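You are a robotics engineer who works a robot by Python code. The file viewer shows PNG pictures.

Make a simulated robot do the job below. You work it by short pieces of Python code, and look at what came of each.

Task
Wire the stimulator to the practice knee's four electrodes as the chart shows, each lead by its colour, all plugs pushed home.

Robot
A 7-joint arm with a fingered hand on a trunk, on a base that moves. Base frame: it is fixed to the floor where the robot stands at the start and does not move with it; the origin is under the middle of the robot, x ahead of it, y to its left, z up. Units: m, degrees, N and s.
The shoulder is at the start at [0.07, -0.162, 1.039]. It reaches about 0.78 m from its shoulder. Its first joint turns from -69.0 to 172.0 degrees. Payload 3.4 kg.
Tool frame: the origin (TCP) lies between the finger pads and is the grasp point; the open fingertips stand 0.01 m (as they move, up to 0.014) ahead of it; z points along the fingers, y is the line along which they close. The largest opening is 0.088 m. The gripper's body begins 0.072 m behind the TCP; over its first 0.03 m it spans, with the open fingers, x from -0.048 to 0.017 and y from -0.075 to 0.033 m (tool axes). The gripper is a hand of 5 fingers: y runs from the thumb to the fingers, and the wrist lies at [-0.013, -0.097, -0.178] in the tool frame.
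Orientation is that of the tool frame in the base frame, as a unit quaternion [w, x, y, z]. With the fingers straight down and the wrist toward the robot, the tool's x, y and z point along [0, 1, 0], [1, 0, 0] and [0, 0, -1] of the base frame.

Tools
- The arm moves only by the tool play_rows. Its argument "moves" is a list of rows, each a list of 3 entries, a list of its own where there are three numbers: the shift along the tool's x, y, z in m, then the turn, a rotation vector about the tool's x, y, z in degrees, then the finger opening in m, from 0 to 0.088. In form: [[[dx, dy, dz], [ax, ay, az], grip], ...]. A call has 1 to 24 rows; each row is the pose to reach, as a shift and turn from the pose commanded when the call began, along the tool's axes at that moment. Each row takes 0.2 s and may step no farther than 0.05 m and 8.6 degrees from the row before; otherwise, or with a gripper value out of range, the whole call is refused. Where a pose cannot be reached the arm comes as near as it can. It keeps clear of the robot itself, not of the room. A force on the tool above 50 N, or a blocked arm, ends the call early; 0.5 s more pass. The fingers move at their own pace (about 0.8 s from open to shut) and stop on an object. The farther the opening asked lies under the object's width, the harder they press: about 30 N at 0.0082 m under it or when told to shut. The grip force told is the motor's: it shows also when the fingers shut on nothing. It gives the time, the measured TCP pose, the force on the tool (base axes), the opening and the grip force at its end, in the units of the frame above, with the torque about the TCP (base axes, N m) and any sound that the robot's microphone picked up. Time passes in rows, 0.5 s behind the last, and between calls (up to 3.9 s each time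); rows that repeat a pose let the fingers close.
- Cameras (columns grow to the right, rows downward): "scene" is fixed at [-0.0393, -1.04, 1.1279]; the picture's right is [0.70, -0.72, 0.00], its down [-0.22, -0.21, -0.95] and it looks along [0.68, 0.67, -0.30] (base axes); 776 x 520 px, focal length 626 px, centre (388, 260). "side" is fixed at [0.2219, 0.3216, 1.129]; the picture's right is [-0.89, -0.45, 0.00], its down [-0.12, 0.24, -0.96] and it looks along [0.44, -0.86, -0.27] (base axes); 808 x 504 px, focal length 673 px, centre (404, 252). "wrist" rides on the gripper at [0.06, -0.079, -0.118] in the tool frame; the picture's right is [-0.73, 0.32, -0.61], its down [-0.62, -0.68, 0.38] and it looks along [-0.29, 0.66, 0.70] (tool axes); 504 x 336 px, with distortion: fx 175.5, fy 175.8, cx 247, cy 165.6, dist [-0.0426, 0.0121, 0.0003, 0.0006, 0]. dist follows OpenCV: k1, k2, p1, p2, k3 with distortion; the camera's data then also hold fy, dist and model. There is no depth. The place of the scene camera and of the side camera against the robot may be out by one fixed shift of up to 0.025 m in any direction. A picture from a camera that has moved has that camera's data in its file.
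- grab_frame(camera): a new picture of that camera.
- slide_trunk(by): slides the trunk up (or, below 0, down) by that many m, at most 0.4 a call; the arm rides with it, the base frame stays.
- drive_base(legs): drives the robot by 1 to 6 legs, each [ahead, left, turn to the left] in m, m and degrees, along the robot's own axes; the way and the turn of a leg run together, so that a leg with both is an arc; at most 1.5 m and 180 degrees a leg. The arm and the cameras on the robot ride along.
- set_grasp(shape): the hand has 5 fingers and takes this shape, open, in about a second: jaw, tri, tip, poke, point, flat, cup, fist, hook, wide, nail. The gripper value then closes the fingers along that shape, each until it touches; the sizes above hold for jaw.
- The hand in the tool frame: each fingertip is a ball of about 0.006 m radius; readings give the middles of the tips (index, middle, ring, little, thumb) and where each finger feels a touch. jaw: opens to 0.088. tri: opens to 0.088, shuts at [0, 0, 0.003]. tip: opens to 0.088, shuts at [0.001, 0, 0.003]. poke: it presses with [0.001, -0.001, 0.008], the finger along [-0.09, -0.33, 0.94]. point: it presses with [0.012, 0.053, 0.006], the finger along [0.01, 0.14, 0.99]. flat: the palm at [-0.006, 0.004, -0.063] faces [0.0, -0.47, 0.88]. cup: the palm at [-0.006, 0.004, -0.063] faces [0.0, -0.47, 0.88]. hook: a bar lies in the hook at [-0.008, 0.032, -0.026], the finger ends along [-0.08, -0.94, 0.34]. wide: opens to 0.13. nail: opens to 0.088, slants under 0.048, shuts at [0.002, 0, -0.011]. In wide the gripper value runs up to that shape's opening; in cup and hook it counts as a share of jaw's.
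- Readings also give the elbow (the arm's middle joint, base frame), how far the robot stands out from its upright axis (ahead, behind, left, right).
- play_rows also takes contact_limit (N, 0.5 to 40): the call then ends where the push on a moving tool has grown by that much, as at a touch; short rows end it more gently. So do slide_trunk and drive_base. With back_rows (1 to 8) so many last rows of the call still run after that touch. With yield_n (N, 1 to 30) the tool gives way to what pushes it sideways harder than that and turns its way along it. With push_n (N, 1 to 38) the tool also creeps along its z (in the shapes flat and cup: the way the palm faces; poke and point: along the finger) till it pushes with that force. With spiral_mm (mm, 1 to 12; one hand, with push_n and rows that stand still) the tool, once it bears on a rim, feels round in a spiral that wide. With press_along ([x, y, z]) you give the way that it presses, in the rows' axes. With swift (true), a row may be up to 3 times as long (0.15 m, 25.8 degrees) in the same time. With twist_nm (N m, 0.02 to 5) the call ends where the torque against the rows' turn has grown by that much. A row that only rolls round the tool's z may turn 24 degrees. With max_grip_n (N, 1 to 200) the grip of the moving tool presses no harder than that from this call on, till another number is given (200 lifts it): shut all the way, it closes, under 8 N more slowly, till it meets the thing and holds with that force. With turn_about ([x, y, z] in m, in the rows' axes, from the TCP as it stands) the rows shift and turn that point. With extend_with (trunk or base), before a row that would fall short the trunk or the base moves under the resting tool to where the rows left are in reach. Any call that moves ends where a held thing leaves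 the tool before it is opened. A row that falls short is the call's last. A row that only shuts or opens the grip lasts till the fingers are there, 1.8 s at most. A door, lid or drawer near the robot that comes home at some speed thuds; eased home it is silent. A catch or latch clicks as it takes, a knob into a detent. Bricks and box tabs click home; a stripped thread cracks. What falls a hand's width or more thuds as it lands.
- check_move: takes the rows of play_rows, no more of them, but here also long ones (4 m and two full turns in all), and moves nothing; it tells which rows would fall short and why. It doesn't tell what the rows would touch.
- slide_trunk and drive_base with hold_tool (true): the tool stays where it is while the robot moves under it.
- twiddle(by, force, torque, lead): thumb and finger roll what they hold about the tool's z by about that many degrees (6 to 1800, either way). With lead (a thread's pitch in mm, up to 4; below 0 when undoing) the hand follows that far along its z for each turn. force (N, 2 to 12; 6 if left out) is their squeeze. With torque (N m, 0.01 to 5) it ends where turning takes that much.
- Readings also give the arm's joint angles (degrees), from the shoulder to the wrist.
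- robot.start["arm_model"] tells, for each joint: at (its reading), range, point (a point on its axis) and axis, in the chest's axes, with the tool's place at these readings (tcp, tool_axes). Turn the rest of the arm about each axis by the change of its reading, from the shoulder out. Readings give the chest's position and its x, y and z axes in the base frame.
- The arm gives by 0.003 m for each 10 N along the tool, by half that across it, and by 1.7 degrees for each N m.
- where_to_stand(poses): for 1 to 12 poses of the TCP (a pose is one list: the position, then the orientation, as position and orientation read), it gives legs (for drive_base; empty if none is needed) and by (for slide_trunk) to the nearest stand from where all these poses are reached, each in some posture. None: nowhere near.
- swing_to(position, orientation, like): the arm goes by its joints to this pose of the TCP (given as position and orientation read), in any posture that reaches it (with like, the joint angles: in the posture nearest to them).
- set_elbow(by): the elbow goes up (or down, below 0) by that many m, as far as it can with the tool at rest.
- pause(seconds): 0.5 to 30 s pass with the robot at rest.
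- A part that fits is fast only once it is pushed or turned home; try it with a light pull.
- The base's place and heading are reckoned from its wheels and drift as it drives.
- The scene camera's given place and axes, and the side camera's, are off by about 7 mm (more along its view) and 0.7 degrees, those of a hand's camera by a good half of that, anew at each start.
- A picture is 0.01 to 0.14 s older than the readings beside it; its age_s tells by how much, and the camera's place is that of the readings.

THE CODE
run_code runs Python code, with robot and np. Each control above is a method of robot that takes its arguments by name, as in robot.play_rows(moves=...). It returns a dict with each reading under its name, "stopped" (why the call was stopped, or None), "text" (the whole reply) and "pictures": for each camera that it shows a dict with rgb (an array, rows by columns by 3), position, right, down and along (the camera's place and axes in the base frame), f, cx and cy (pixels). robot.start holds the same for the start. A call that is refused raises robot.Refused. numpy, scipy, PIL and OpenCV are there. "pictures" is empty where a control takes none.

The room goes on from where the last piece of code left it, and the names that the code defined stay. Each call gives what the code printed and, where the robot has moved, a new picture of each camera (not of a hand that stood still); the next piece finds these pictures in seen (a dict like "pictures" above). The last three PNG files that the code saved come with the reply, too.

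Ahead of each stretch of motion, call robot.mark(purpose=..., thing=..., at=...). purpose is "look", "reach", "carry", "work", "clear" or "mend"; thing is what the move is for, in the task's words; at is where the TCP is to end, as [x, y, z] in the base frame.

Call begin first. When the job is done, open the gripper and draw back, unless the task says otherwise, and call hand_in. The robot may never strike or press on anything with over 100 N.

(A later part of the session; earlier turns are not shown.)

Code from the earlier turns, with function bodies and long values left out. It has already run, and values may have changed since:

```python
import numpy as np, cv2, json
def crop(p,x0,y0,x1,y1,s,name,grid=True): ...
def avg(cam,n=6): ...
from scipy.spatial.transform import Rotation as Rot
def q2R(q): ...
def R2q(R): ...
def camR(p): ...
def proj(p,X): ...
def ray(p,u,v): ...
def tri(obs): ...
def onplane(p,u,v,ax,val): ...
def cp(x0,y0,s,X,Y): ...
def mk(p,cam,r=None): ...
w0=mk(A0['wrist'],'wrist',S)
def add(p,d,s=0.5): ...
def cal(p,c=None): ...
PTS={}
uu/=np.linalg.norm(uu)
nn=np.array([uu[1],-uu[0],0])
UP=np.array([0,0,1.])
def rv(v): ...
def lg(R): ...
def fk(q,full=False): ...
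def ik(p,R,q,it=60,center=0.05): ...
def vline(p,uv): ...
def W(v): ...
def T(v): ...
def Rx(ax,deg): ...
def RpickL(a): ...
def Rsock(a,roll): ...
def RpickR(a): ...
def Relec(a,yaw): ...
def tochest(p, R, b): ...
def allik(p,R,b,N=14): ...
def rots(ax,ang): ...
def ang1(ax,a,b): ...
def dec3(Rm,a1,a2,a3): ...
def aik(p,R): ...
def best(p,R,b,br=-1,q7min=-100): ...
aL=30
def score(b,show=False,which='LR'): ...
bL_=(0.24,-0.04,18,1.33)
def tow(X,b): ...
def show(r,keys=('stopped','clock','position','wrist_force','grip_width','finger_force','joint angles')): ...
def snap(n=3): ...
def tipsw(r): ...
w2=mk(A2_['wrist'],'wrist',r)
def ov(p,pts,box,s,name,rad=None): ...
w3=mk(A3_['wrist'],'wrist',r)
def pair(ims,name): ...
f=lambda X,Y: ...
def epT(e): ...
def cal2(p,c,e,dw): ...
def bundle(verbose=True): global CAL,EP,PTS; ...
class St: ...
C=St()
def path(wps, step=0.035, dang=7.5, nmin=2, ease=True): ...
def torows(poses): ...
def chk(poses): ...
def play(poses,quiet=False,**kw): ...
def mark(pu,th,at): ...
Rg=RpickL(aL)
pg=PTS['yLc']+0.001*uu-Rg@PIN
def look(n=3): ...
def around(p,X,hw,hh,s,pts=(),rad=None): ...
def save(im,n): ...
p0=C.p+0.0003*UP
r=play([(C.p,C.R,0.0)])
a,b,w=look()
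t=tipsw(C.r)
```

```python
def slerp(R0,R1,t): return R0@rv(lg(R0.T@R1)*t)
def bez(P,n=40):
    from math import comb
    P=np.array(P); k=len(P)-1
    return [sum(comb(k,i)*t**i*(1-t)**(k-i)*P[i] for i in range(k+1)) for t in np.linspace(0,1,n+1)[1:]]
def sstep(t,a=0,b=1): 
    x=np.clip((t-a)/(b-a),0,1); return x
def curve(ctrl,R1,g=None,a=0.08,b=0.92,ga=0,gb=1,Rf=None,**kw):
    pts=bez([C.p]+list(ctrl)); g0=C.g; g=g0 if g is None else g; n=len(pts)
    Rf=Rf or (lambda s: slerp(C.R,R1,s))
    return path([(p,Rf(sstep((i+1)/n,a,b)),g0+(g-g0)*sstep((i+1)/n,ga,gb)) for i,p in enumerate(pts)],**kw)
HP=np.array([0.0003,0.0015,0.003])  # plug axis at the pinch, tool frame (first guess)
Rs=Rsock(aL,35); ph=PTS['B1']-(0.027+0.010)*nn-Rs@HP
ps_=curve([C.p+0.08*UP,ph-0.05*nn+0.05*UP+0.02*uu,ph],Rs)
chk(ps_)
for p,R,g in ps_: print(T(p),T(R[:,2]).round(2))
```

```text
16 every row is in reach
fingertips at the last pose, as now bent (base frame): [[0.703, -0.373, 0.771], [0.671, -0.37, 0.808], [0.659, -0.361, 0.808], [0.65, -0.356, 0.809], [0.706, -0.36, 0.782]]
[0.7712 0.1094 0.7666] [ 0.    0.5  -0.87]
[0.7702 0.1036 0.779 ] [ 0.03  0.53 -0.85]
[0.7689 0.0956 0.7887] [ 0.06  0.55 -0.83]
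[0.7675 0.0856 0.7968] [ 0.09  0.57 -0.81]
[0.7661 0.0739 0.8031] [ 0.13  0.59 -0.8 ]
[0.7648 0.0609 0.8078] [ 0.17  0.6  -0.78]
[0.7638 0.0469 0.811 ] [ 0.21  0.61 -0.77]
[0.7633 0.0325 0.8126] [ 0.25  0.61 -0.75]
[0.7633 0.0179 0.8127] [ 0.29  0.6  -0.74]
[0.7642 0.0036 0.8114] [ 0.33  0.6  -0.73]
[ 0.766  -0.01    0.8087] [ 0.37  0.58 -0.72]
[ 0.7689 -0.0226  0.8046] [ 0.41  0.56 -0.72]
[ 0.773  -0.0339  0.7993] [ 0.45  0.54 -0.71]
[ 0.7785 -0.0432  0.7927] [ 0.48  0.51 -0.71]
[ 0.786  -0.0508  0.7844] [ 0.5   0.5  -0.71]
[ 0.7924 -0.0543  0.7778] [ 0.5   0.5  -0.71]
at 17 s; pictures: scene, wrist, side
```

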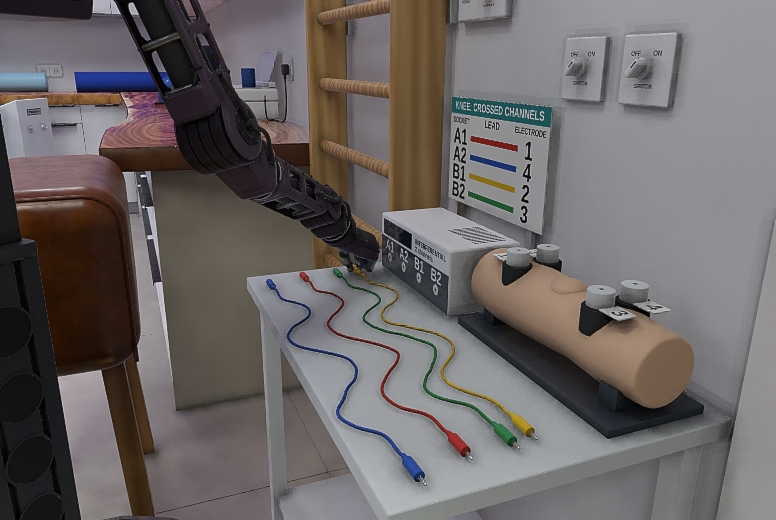

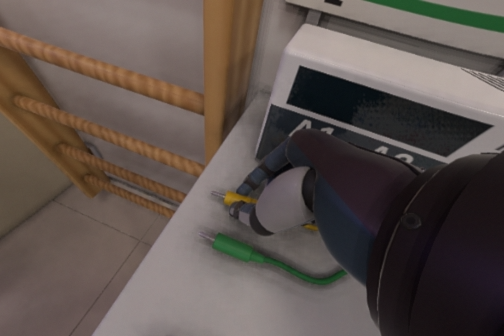

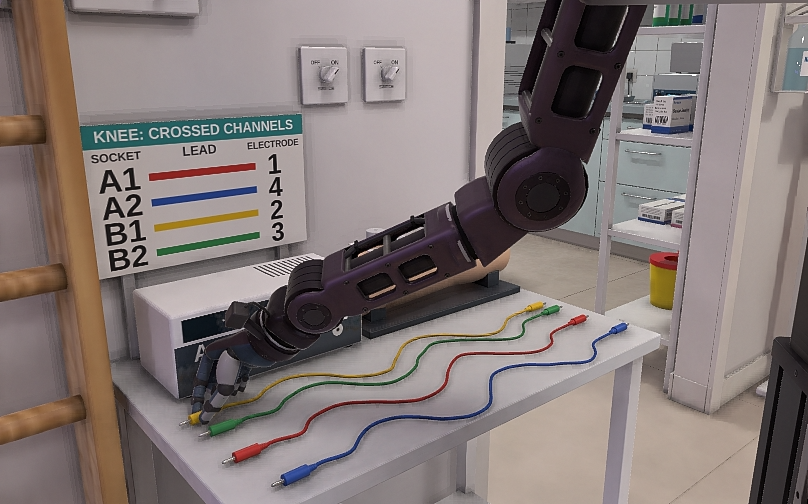

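```python
mark('carry','yellow plug to socket B1',ph)
r=play(ps_); print(r['fingertips'],r.get('touch'))
a,b,w=look(4); X=PTS['B1']-0.018*nn
def three(X,pts=(),hw=30,s=15):
    save(around(w,X,hw+5,hw,s,pts),'a.png'); save(around(b,X,hw+5,hw,s,pts),'b.png'); save(around(a,X,hw,hw-8,s+3,pts),'c.png')
three(X,[PTS['B1'],PTS['B1']-0.01*nn])
```

```text
t 19.0 stop stopped in row 6: the held thing left the tool; the commanded pose is now the measured one pos [0.766  0.0832 0.801 ] err [-0.0264  0.1375  0.0232] [-20.68 -21.05  65.92] F [ 0.5  0.1 -0.4] w 0.0 gf 22.3 q [-2.2, 11.3, 0.9, 81.3, -7.7, -38.7, 84.5]
[[0.0035, -0.0046, -0.0002], [-0.0078, -0.0019, -0.0405], [-0.0218, -0.0062, -0.0473], [-0.0313, -0.0061, -0.0526], [-0.0047, 0.0047, -0.0011]] None
wrist box (324, 141) s 15
side box (270, 315) s 15
scene box (379, 257) s 18
at 19 s; pictures: scene, wrist, side, a.png, b.png, c.png
```

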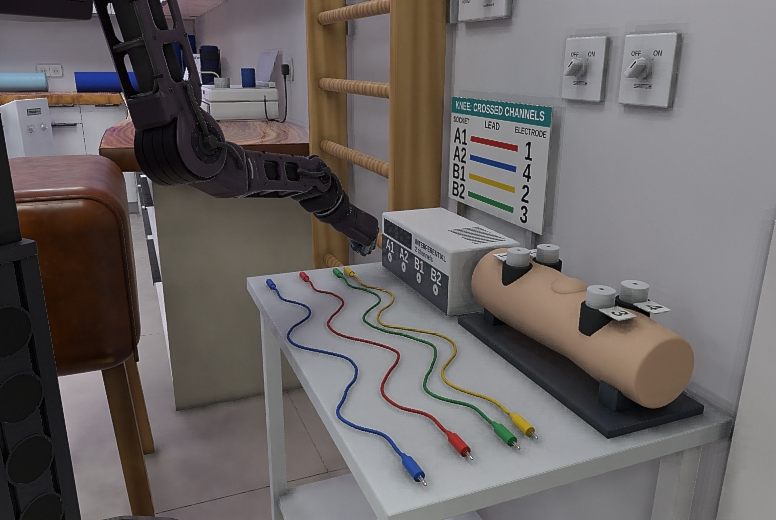

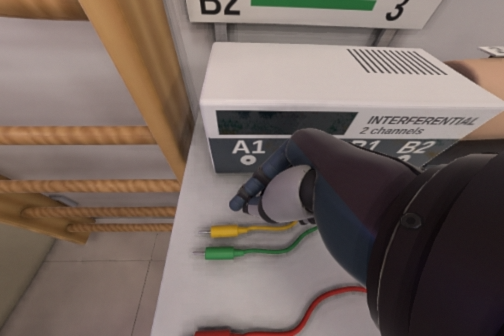

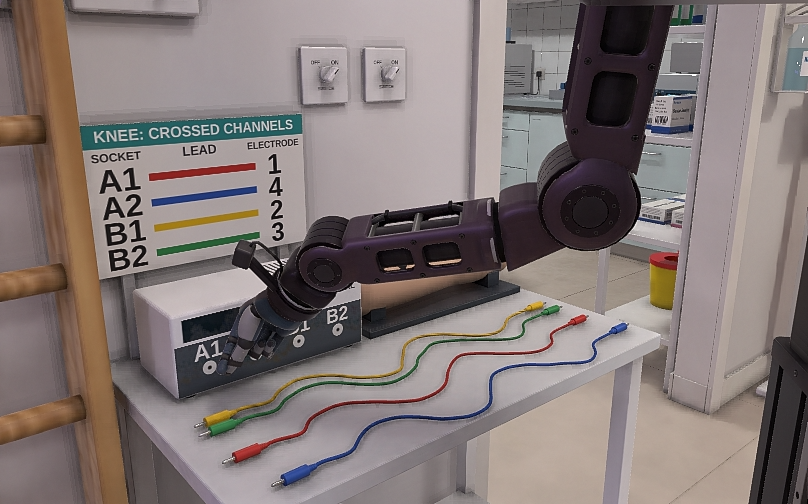

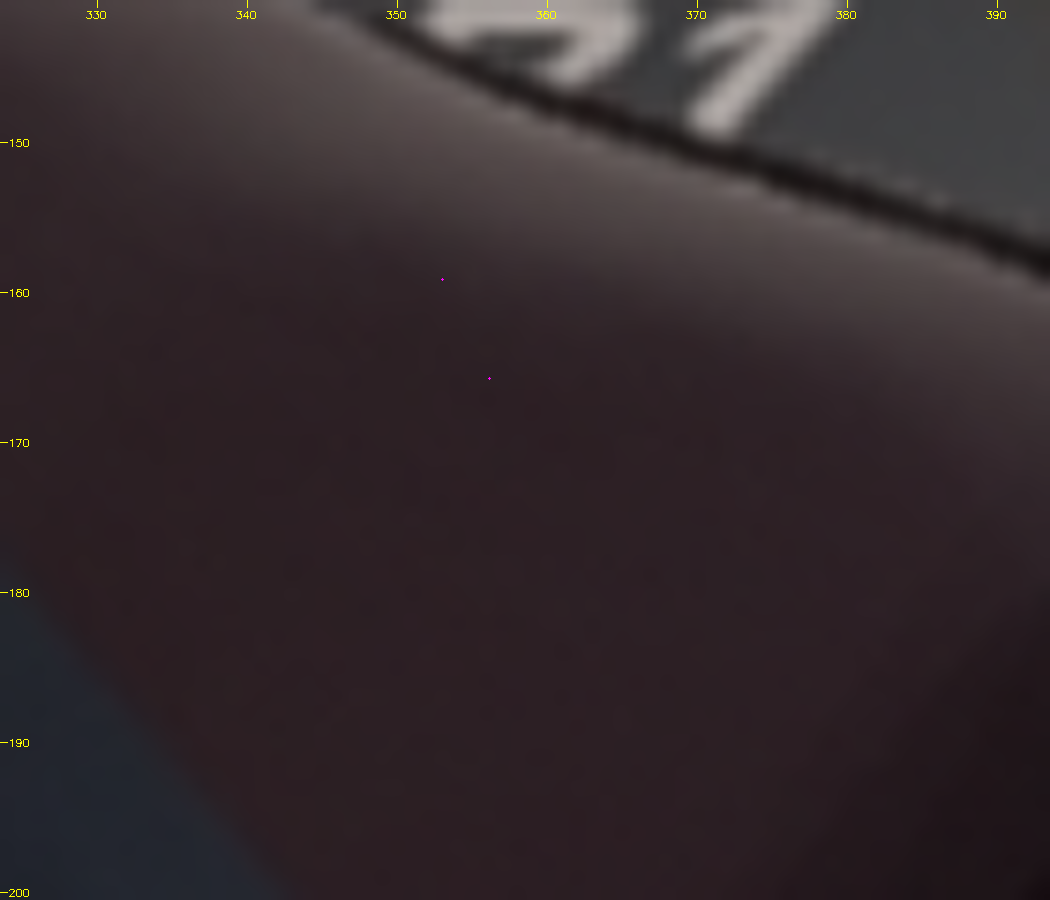

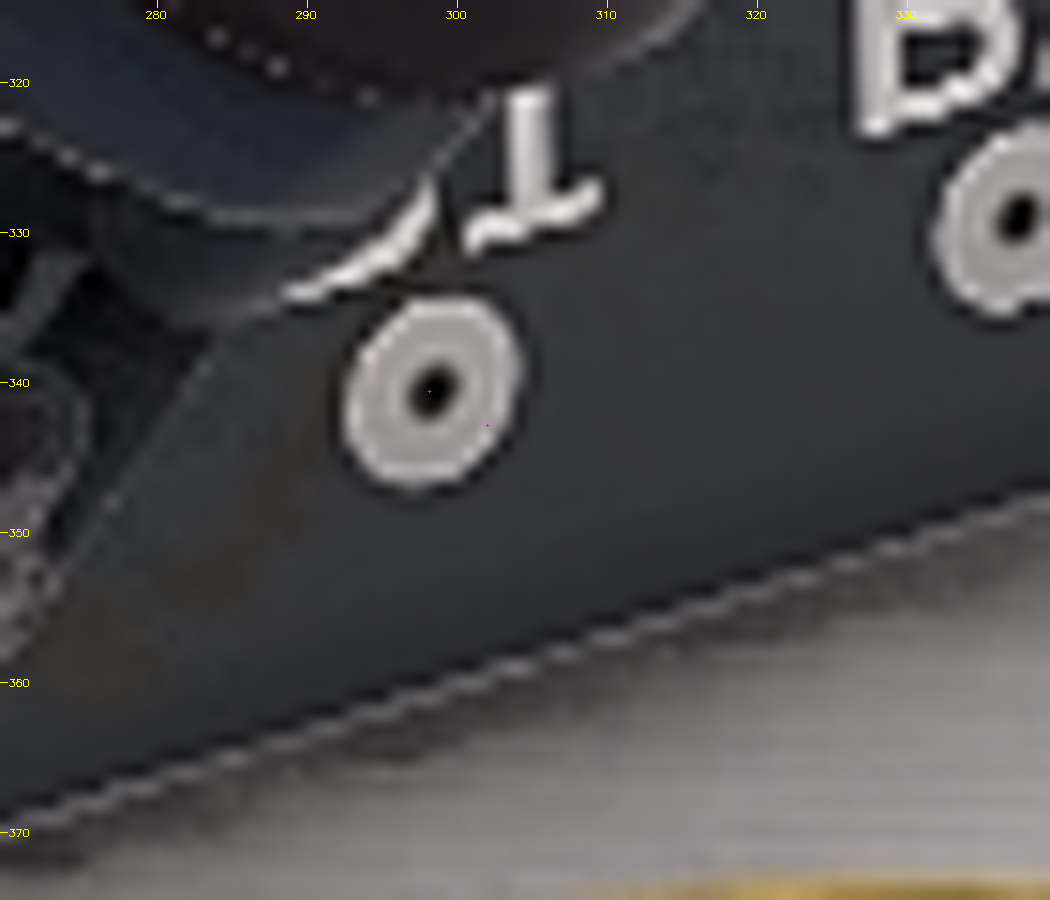

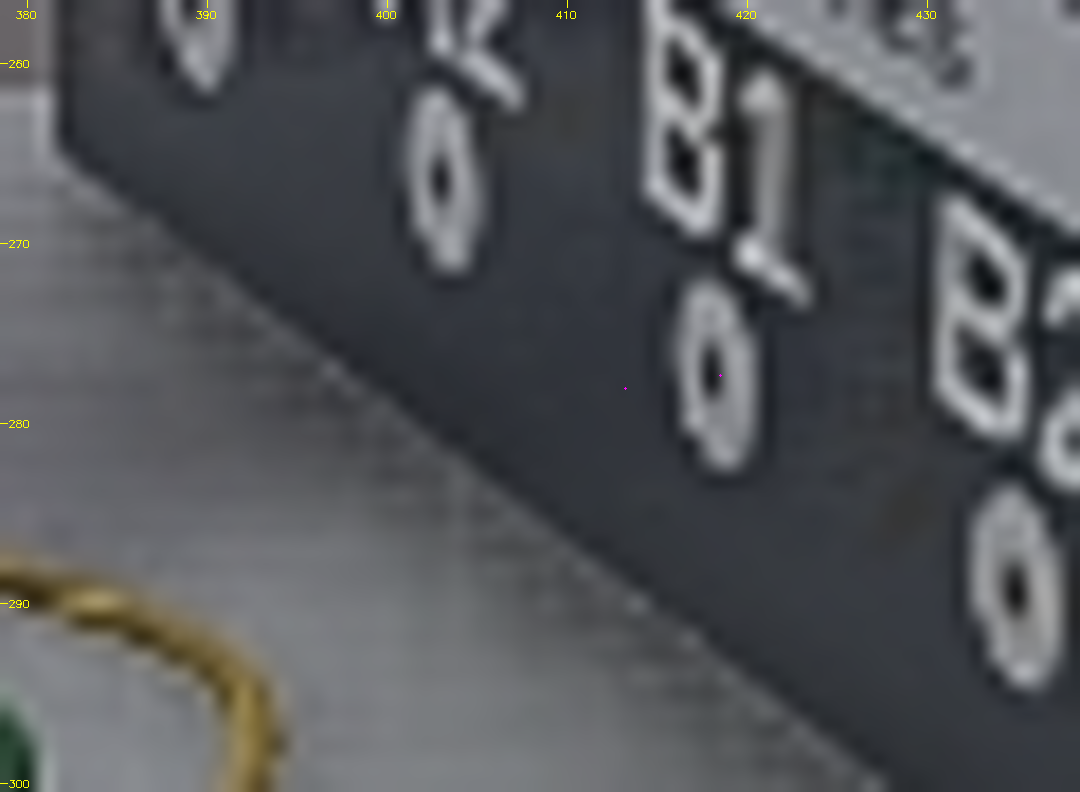

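```python
print(T(C.p+C.R@np.array([0,0.056,0.002])),T(C.p+C.R@np.array([-0.02,0.062,0.002])),T(C.p+C.R@np.array([0,-0.056,0.002])))
for aa in(0,10,15,20):
    for k,ro in(('A1',45),('A2',35),('B1',45),('B2',45)):
        m,q,el=best(PTS[k]-0.013*nn,Rsock(aa,ro),bL_); print(aa,k,round(m),None if q is None else np.round(q))
X=W([0.745,0.1,0.7457])
save(around(w,X,45,30,12,[PTS['gLc'],PTS['gLt']]),'a.png'); save(around(b,X,35,25,14,[PTS['gLc'],PTS['gLt']]),'b.png'); save(around(w,C.p,40,35,12,tipsw(C.r)[[0,4]],0.006),'c.png')
```

```text
[0.8182 0.0648 0.792 ] [0.8166 0.048  0.7797] [0.7143 0.1039 0.8068]
0 A1 17 [ 41.   2.  70.  37. -34. -64.  86.]
0 A2 25 [  57.   39. -120.   45.  108.  -38.  136.]
0 B1 28 [  47.   51. -107.   48.  119.  -31.  114.]
0 B2 26 [ 37.  56. -92.  46. 118. -34. 103.]
10 A1 28 [ 27.  32. -39.  50.  46. -53. 143.]
10 A2 22 [ 25.  39. -45.  57.  44. -59. 149.]
10 B1 35 [ 14.  47. -36.  59.  59. -46. 136.]
10 B2 38 [  42.   59. -107.   58.  109.  -18.  127.]
15 A1 25 [ 21.  27. -23.  55.  30. -56. 145.]
15 A2 19 [ 20.  36. -34.  60.  32. -61. 153.]
15 B1 32 [  7.  43. -24.  63.  46. -48. 140.]
15 B2 38 [  1.  49. -24.  62.  57. -42. 134.]
20 A1 25 [ 17.  22. -14.  58.  19. -56. 147.]
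20 A2 18 [ 14.  29. -19.  63.  18. -63. 151.]
20 B1 29 [  2.  35.  -9.  66.  33. -52. 140.]
20 B2 35 [ -4.  42.  -8.  65.  43. -46. 135.]
wrist box (181, 213) s 12
side box (187, 397) s 14
wrist box (202, 167) s 12
at 19 s; pictures: a.png, b.png, c.png
```

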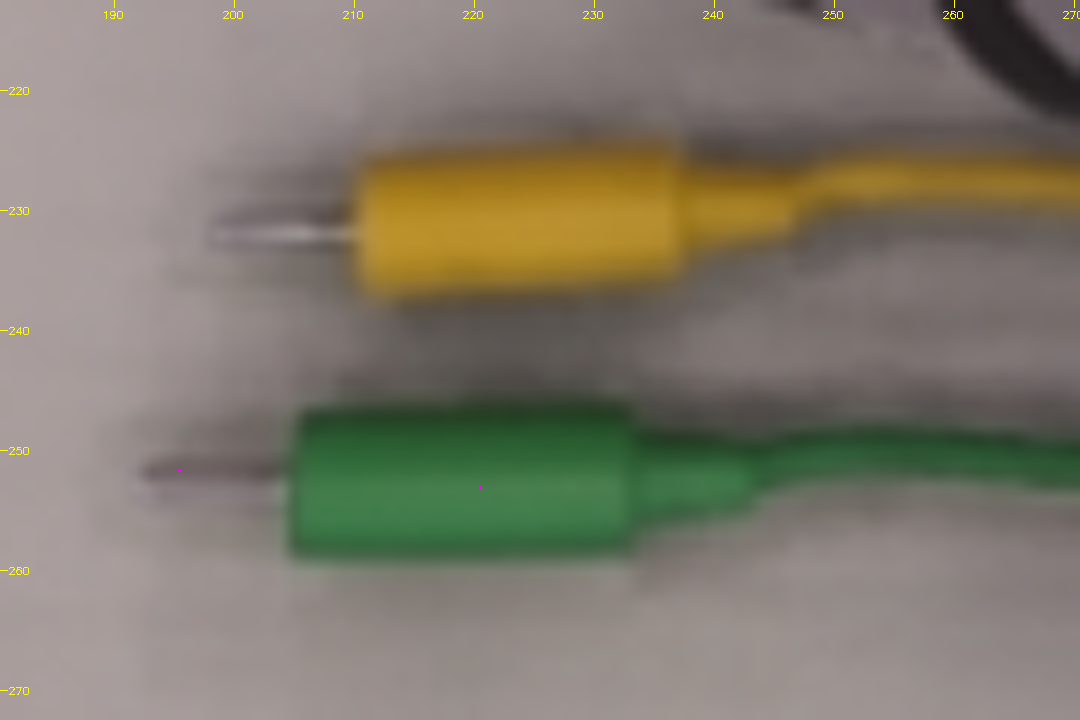

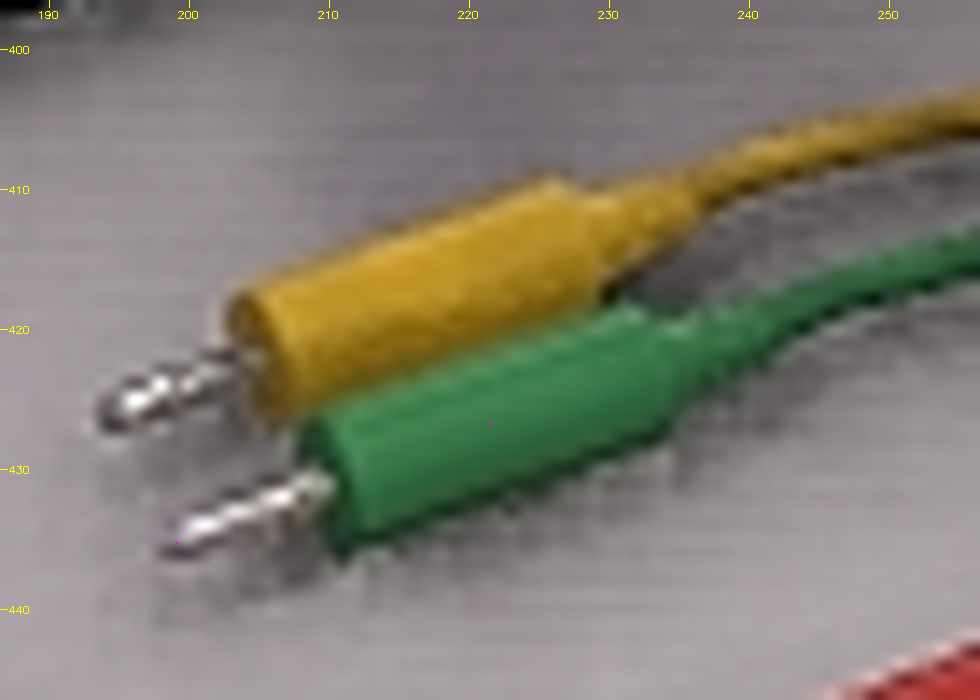

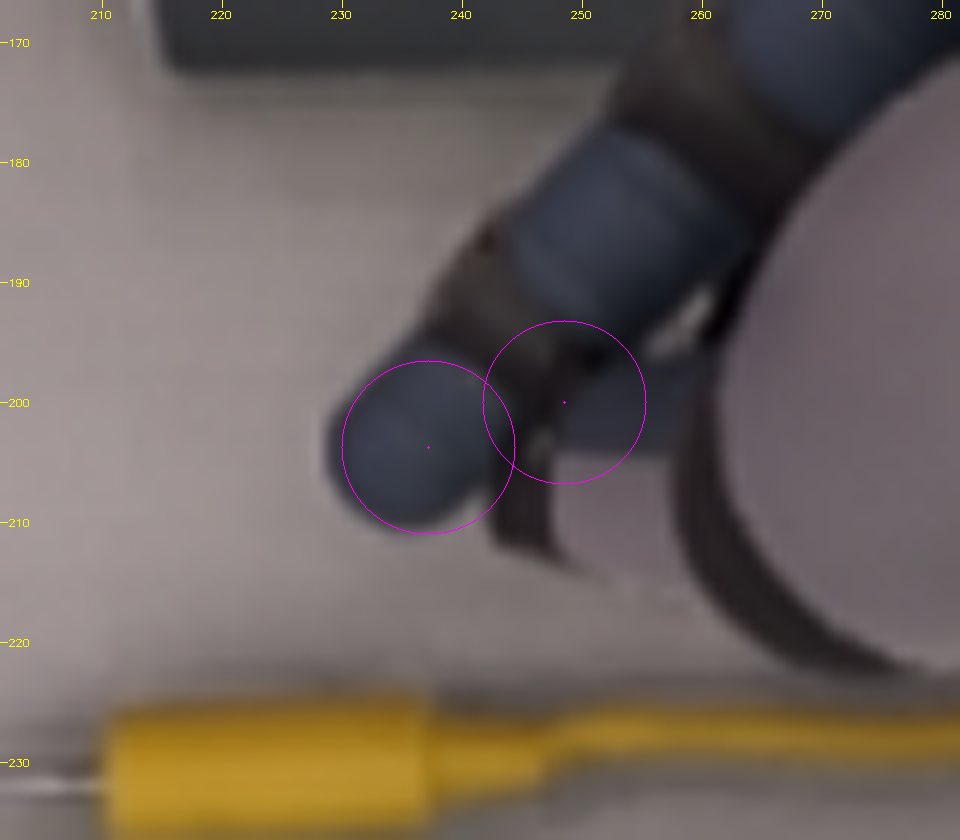

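```python
ZT=0.7395; ZC=0.7457
def plug_from_corners(p,cs):  # front-a, front-b, rear-a, rear-b
    X=[T(onplane(cal(p),*c,2,ZC)) for c in cs]; f=(X[0]+X[1])/2; b=(X[2]+X[3])/2
    print('front',f,'rear',b,'len',np.linalg.norm(f-b),'dia',np.linalg.norm(X[0]-X[1]),np.linalg.norm(X[2]-X[3]),'ang',np.degrees(np.arctan2((f-b)[1],(f-b)[0])))
    return W((f+b)/2),W((f-b)/np.linalg.norm(f-b))
f=lambda X,Y:cp(181,213,12,X,Y)
cy_,dy_=plug_from_corners(w,[f(360,160),f(360,298),f(684,141),f(686,276)])
cg_,dg_=plug_from_corners(w,[f(299,409),f(288,562),f(633,403),f(637,557)])
print(T(onplane(cal(w),*f(207,233),2,ZC)),T(onplane(cal(w),*f(138,472),2,ZC)),T(onplane(cal(w),*f(797,210),2,ZC)))
print(T(onplane(cal(b),*cp(187,397,14,424,300),2,ZC)),T(onplane(cal(b),*cp(187,397,14,98,422),2,ZC)))
mark('mend','yellow lead, stimulator-end plug',cy_)
r=robot.set_grasp(shape='nail'); C.r=r; C.g=0.088; print(r['fingertips'])
aL=15
def yawof(d,ref): return np.degrees(np.arctan2(np.cross(ref,d)[2],ref@d))
Rg=Rx(UP,yawof(dy_,uu))@RpickL(aL); PIN=np.array([0.002,0,-0.011]); pg=cy_-Rg@PIN
ps_=curve([pg+0.04*UP,pg+0.022*UP],Rg,g=0.026,gb=0.6,dang=6)
r=play(ps_+[ps_[-1]]); print(r['fingertips'])
a,b,w=look(); t=tipsw(C.r); print([T(x) for x in t])
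three((t[0]+t[4])/2,t[[0,4]],hw=32,s=13)
```

```text
front [0.7566 0.1167 0.7457] rear [0.7579 0.0877 0.7457] len 0.029061822455048156 dia 0.01211218210657734 0.011953535222033001 ang 92.69604309438925
front [0.7356 0.1205 0.7457] rear [0.7355 0.0919 0.7457] len 0.028598182466323882 dia 0.011807912259236294 0.011963522147041838 ang 89.91273177163022
[0.7563 0.1303 0.7457] [0.7367 0.1336 0.7457] [0.7575 0.0776 0.7457]
[0.7567 0.1007 0.7457] [0.7553 0.1293 0.7457]
[[0.0001, 0.0421, 0.0044], [-0.007, -0.0026, -0.0396], [-0.0218, -0.0062, -0.0473], [-0.0311, -0.0068, -0.0535], [0.0011, -0.0468, 0.0028]]
t 22.6 stop None pos [0.757  0.102  0.7556] err [-0.0002 -0.0011 -0.001 ] [-0.05 -0.02  0.25] F [-0.6 -0.4  0.7] w 0.0257 gf 0.1 q [6.7, 16.7, -15.5, 68.0, -9.7, -38.5, 69.0]
[[0.0016, 0.0187, -0.0095], [-0.007, -0.0026, -0.0396], [-0.0208, -0.0064, -0.0452], [-0.0298, -0.0065, -0.0524], [0.0011, -0.0188, -0.0112]]
[array([0.7758, 0.1021, 0.7652]), array([0.7553, 0.085 , 0.7921]), array([0.7523, 0.07  , 0.7939]), array([0.7527, 0.0595, 0.7985]), array([0.7384, 0.0993, 0.7667])]
wrist box (210, 166) s 13
side box (178, 370) s 13
scene box (316, 238) s 16
at 23 s; pictures: scene, wrist, side, a.png, b.png, c.png
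```

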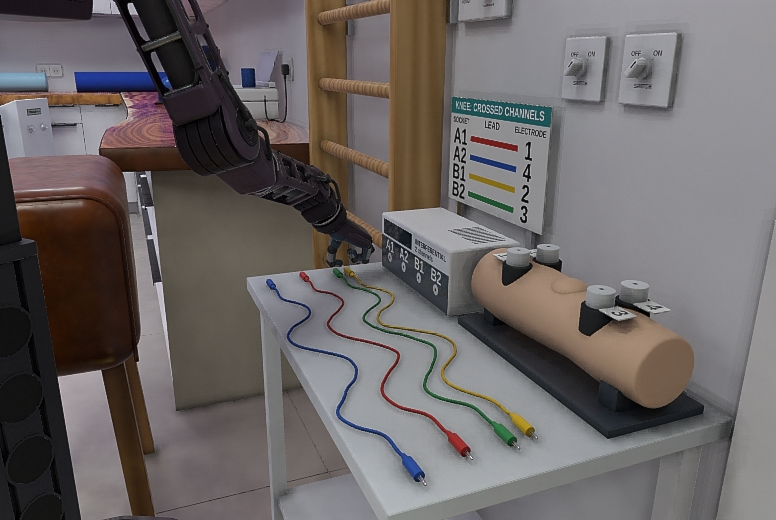

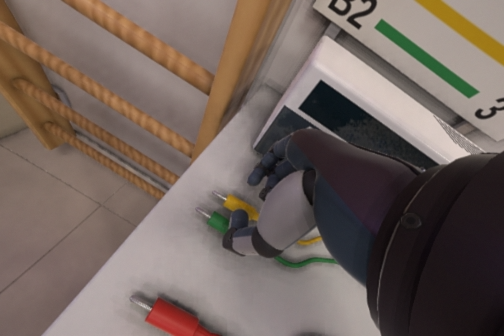

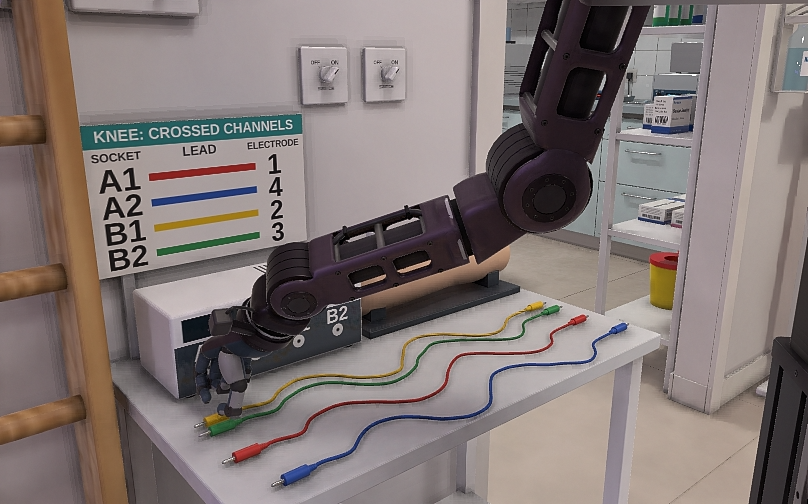

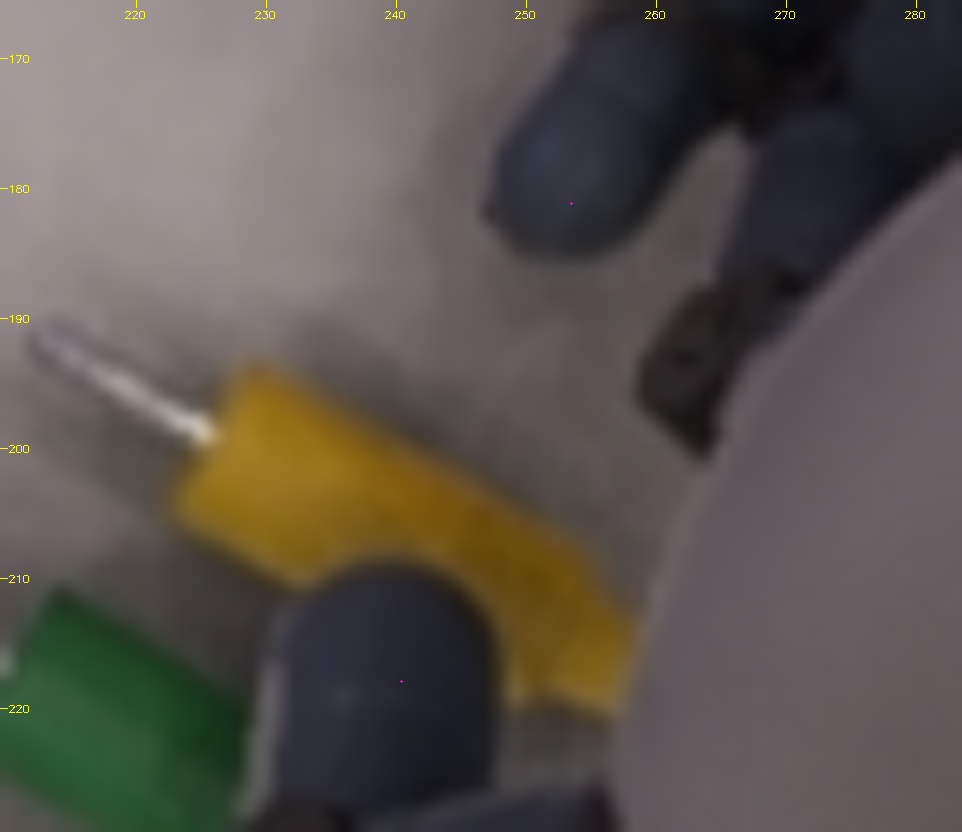

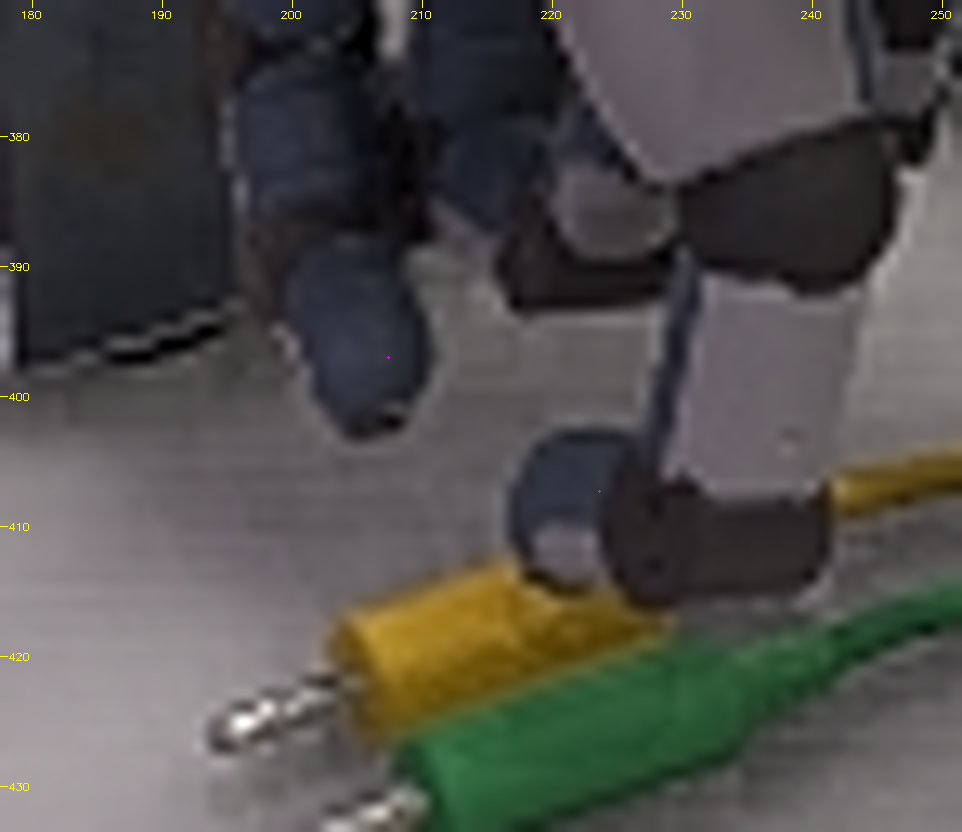

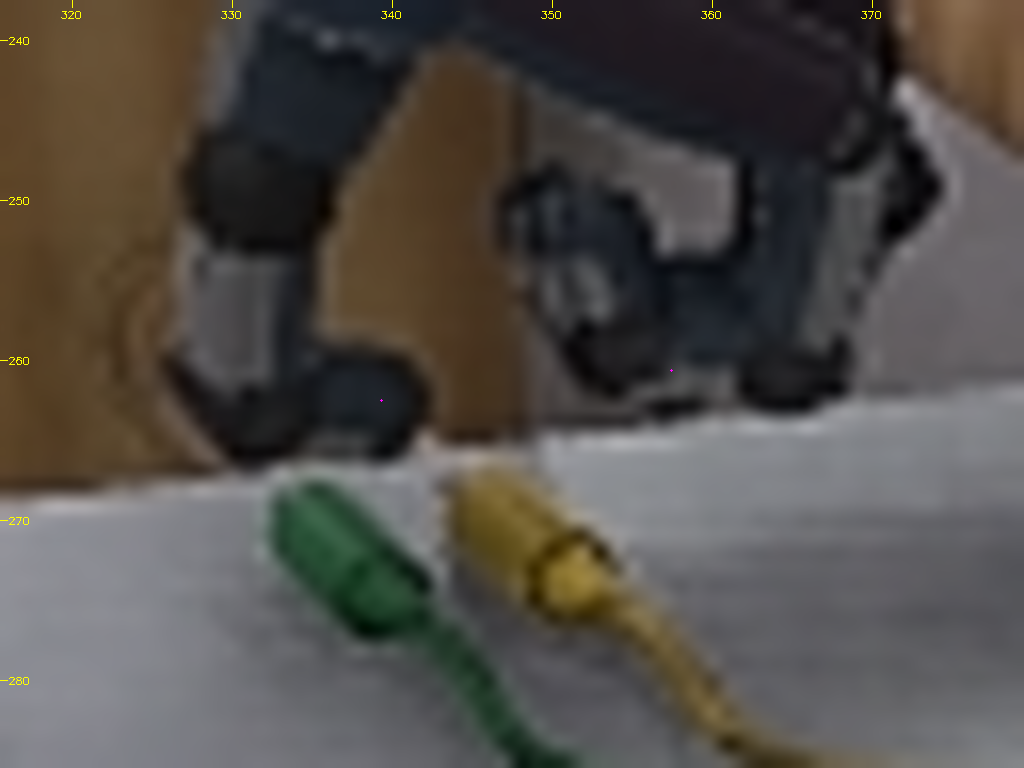

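```python
aL=30; PIN=np.array([0.0005,0,0.0027])
Rg=Rx(UP,yawof(dy_,uu))@RpickL(aL); pg=cy_+0.008*nn-Rg@PIN; pg[2]=0.7490
mark('mend','yellow lead, stimulator-end plug',pg)
r=play(path([(pg+0.028*UP-0.005*nn,Rg,0.034)],dang=6))
r=robot.set_grasp(shape='tip'); C.r=r; C.g=0.088
r=play([(pg+0.026*UP-0.003*nn,Rg,0.027),(pg+0.022*UP-0.001*nn,Rg,0.027),(pg+0.018*UP,Rg,0.027),(pg+0.014*UP,Rg,0.027)]); print(r['fingertips'])
a,b,w=look(); t=tipsw(C.r); print([T(x) for x in t])
pair([around(w,t[0],35,35,10,t[[0,4]],0.006),around(a,t[0],25,25,14,t[[0,4]],0.006)],'a.png')
```

```text
t 23.9 stop None pos [0.7603 0.1004 0.7749] err [-0.0001 -0.     -0.0021] [ 0.19 -0.17  0.16] F [-0.2 -0.1 -0.1] w 0.0337 gf 0.0 q [2.6, 22.7, -16.0, 71.2, 2.8, -25.0, 71.9]
t 26.4 stop None pos [0.7643 0.0999 0.7615] err [-0.001  -0.0006 -0.0015] [-0.02  0.06  0.39] F [-0.9 -0.2  2.4] w 0.0308 gf 22.7 q [4.6, 22.0, -16.7, 65.4, 3.2, -21.2, 71.3]
[[0.0002, 0.017, 0.0029], [-0.007, -0.0026, -0.0396], [-0.0208, -0.0064, -0.0452], [-0.0298, -0.0065, -0.0524], [0.0006, -0.0254, 0.0027]]
[array([0.7812, 0.1024, 0.7591]), array([0.7631, 0.0739, 0.7923]), array([0.7601, 0.059 , 0.7903]), array([0.7607, 0.0476, 0.792 ]), array([0.7389, 0.1004, 0.7595])]
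wrist box (209, 152) s 10
scene box (335, 238) s 14
at 27 s; pictures: scene, wrist, side, a.png
```

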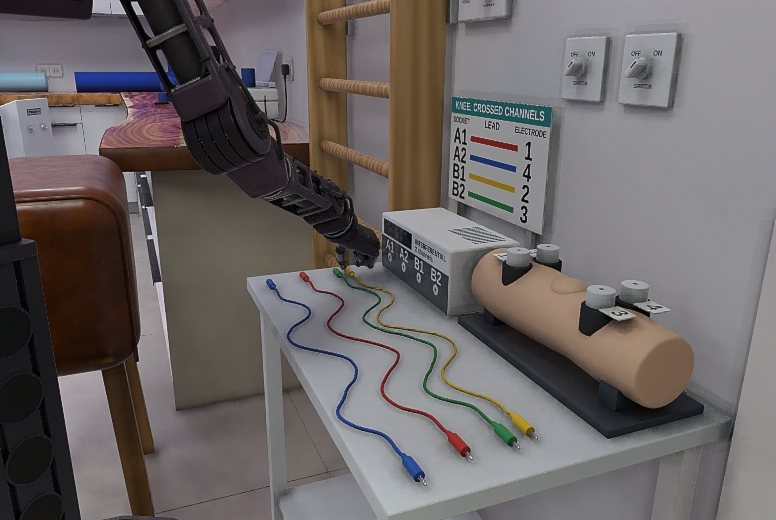

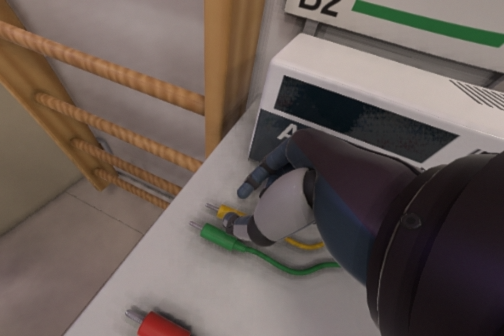

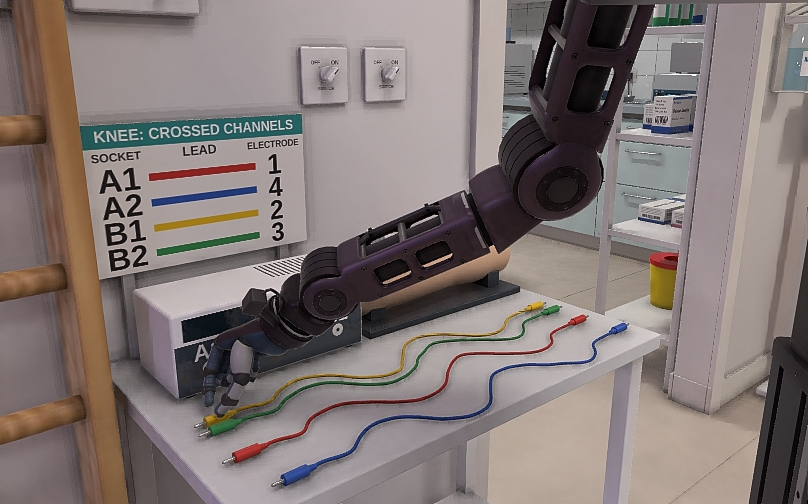

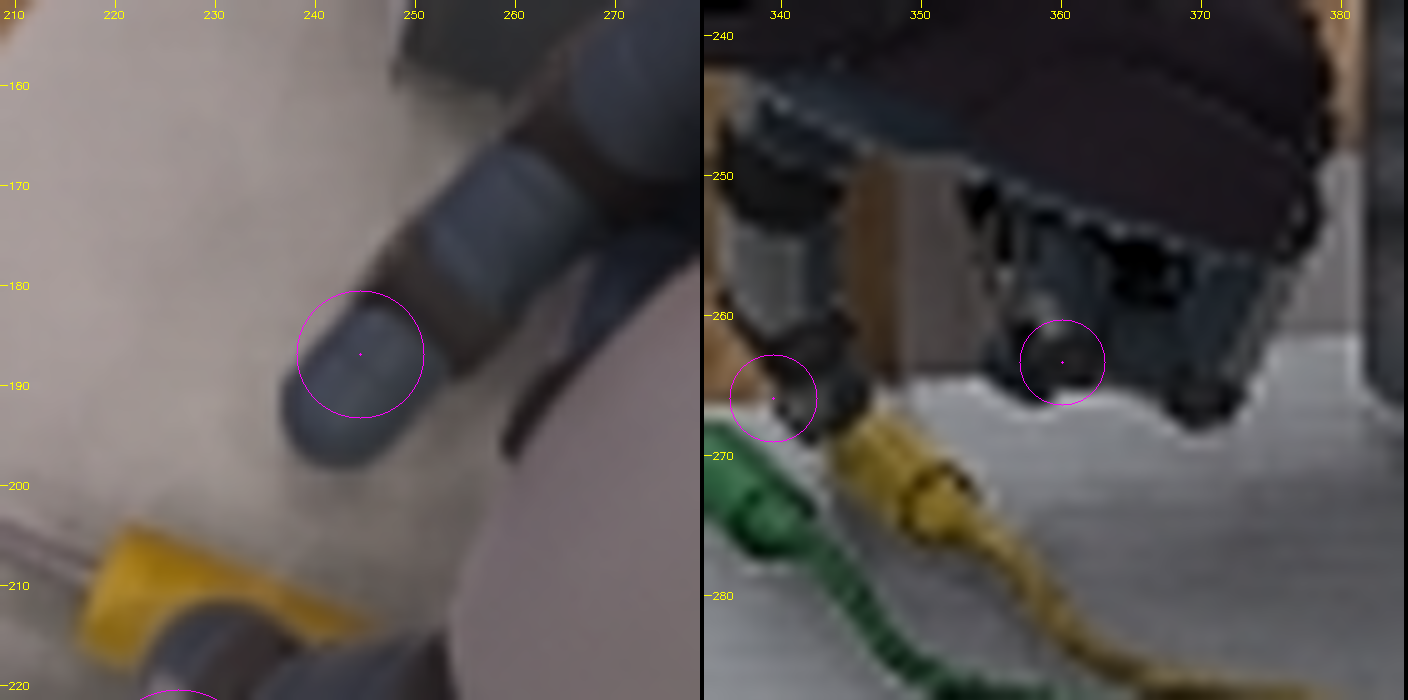

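```python
LOG=[w0,w2,w3,w]
for k in range(3):
    p=robot.grab_frame(camera='wrist')['pictures']['wrist']; print(p['position'],p['along'])
print(seen['wrist']['position'],w['position'])
for q in LOG: print(q['tR'].T@(q['position']-q['tp']))
MR=Rot.from_matrix([q['tR'].T@camR(q).T for q in LOG]).mean().as_matrix(); MP=np.mean([q['tR'].T@(q['position']-q['tp']) for q in LOG],0)
print(MP,MR.T)
def toolfromcam(p):
    U,_,Vt=np.linalg.svd(camR(p).T@MR.T); R=U@Vt; return p['position']-R@MP,R
pp,RR=toolfromcam(w); print(T(pp),T(C.p),np.degrees(T(lg(RR@C.R.T))))
```

```text
[ 0.6645 -0.1931  0.893 ] [ 0.6473 -0.1394 -0.7494]
[ 0.6645 -0.1931  0.893 ] [ 0.6473 -0.1394 -0.7494]
[ 0.6645 -0.1931  0.893 ] [ 0.6473 -0.1394 -0.7494]
[ 0.6645 -0.1931  0.893 ] [ 0.6645 -0.1931  0.893 ]
[ 0.0584 -0.0802 -0.117 ]
[ 0.0588 -0.0789 -0.1183]
[ 0.0581 -0.0798 -0.1181]
[ 0.0588 -0.0786 -0.1178]
[ 0.0585 -0.0794 -0.1178] [[-0.7259  0.3225 -0.6075]
 [-0.6237 -0.6811  0.3836]
 [-0.29    0.6573  0.6955]]
[0.7648 0.1    0.7615] [0.7653 0.1004 0.763 ] [-0.0044  0.174   0.2434]
at 27 s; pictures: none, as the robot has not moved
```

```python
def fuse(al=0.4):
    pm,Rm=np.array(C.r['position']),q2R(C.r['orientation']); C.p=C.p+al*(pm-C.p); C.R=rv(al*lg(Rm@C.R.T))@C.R
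C.p=C.p+W([-0.0005,-0.0005,-0.0015])
pg=cy_+0.0095*nn-Rg@PIN; pg[2]=0.7490
r=play([(pg+0.013*UP,Rg,0.031),(pg+0.011*UP,Rg,0.031),(pg+0.006*UP,Rg,0.031),(pg+0.002*UP,Rg,0.031),(pg-0.001*UP,Rg,0.031),(pg-0.003*UP,Rg,0.031)],contact_limit=4.0); print(r['fingertips'],r.get('touch'))
a,b,w=look(); t=tipsw(C.r); print([T(x) for x in t])
pair([around(w,t[0],35,35,10,t[[0,4]],0.006),around(b,t[0],35,35,10,t[[0,4]],0.006)],'a.png')
```

```text
t 28.3 stop stopped in row 6: the force on the tool changed by as much as was asked; the commanded pose now lies on the row's line, as far along as the tool got pos [0.7671 0.1003 0.7509] err [ 0.0002 -0.0001  0.0049] [-0.06  0.21  0.43] F [0.2 0.5 2.1] w 0.0317 gf 0.1 q [6.3, 20.8, -17.0, 60.4, 3.0, -18.1, 70.7]
[[0.0002, 0.0221, 0.0035], [-0.007, -0.0026, -0.0396], [-0.0212, -0.0057, -0.0473], [-0.0298, -0.0065, -0.0524], [0.0011, -0.0215, 0.0038]] [None, None, None, None, [-0.0033, -0.0243, 0.0091]]
[array([0.789 , 0.1034, 0.7479]), array([0.766 , 0.0744, 0.7817]), array([0.7638, 0.0581, 0.7813]), array([0.7635, 0.048 , 0.7814]), array([0.7454, 0.102 , 0.7482])]
wrist box (212, 148) s 10
side box (168, 371) s 10
at 28 s; pictures: scene, wrist, side, a.png
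```

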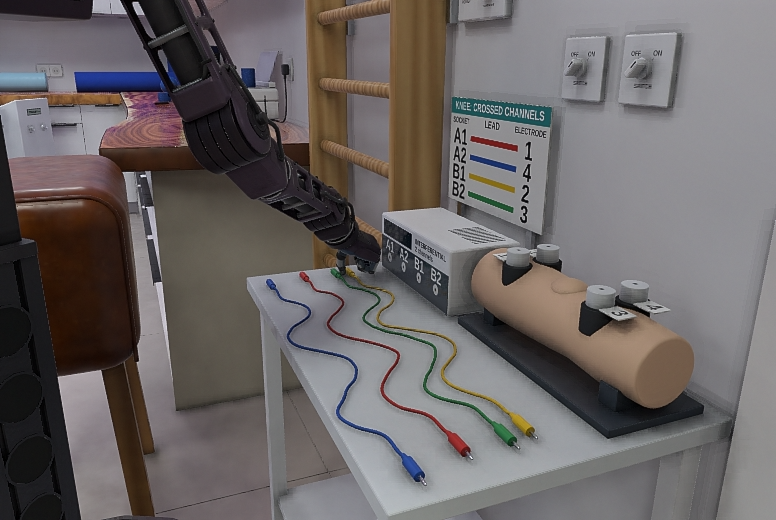

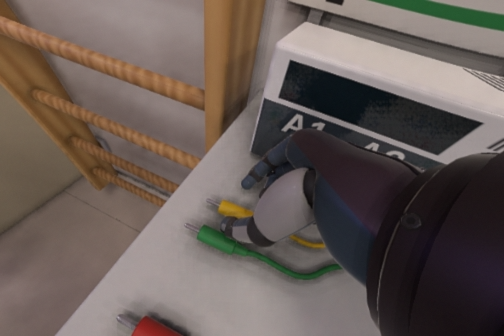

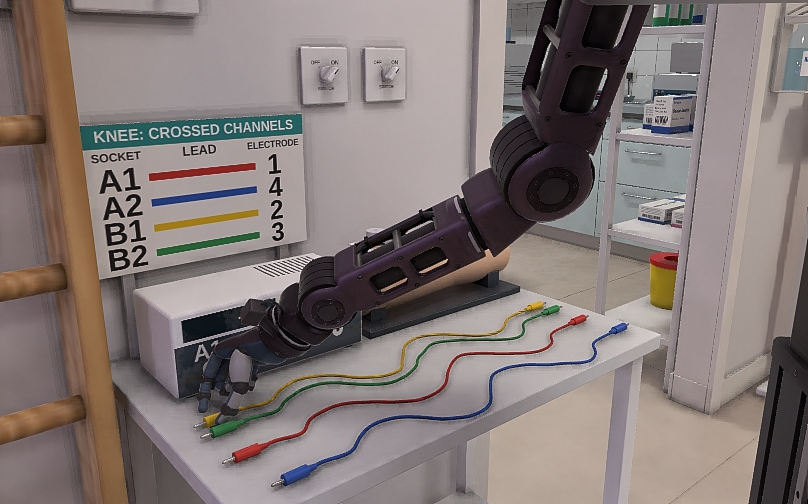

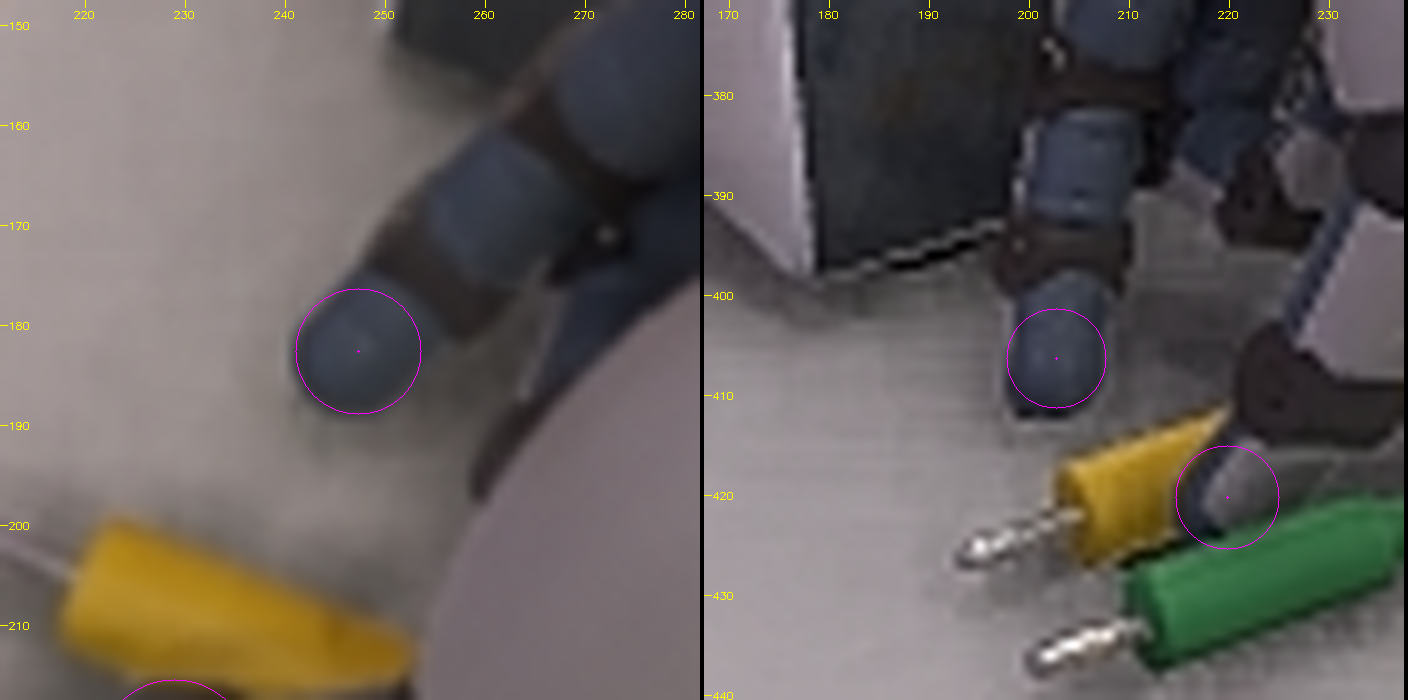

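```python
C.p=C.p-0.0007*UP
z0=C.p[2]; p1=C.p-0.006*nn
r=play([(C.p-0.003*nn+0.001*UP,Rg,0.027),(p1+0.001*UP,Rg,0.027),(p1-0.0015*UP,Rg,0.027)]); print(r['fingertips'],r.get('touch'))
r=play([(C.p,C.R,0.0)],max_grip_n=8); print(r['fingertips'],r.get('touch'))
a,b,w=look(); t=tipsw(C.r); print([T(x) for x in t])
pair([around(w,t[0],35,35,10,t[[0,4]],0.006),around(b,t[0],35,35,10,t[[0,4]],0.006)],'a.png')
```

```text
t 29.4 stop None pos [0.7625 0.1008 0.7505] err [0.0014 0.0005 0.0018] [-0.11 -0.27 -0.36] F [ 1.1 -1.   2.9] w 0.0273 gf 0.1 q [5.0, 19.5, -14.9, 61.6, 0.5, -18.6, 70.9]
[[-0.0007, 0.0202, 0.0032], [-0.0069, -0.0034, -0.0391], [-0.0208, -0.0058, -0.0458], [-0.0311, -0.0065, -0.0509], [0.0009, -0.0189, 0.0022]] [None, None, None, None, [-0.0046, -0.0219, 0.0089]]
t 30.7 stop None pos [0.7619 0.101  0.7505] err [0.0008 0.0007 0.0018] [ 0.07 -0.25 -0.28] F [-0.9  0.8  3.2] w 0.006 gf 8.8 q [5.0, 19.6, -15.1, 61.7, 0.9, -18.6, 70.9]
[[0.0011, 0.0084, 0.0042], [-0.0069, -0.0034, -0.0391], [-0.0202, -0.0062, -0.0469], [-0.0311, -0.0065, -0.0509], [0.0022, -0.0127, 0.0033]] [[0.0005, 0.0052, 0.0044], None, None, None, [-0.0009, -0.0116, 0.0079]]
[array([0.7701, 0.1044, 0.7475]), array([0.7594, 0.0753, 0.7809]), array([0.7573, 0.0598, 0.7809]), array([0.7575, 0.0483, 0.7789]), array([0.749 , 0.104 , 0.7487])]
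wrist box (205, 158) s 10
side box (174, 378) s 10
at 31 s; pictures: scene, wrist, side, a.png
```

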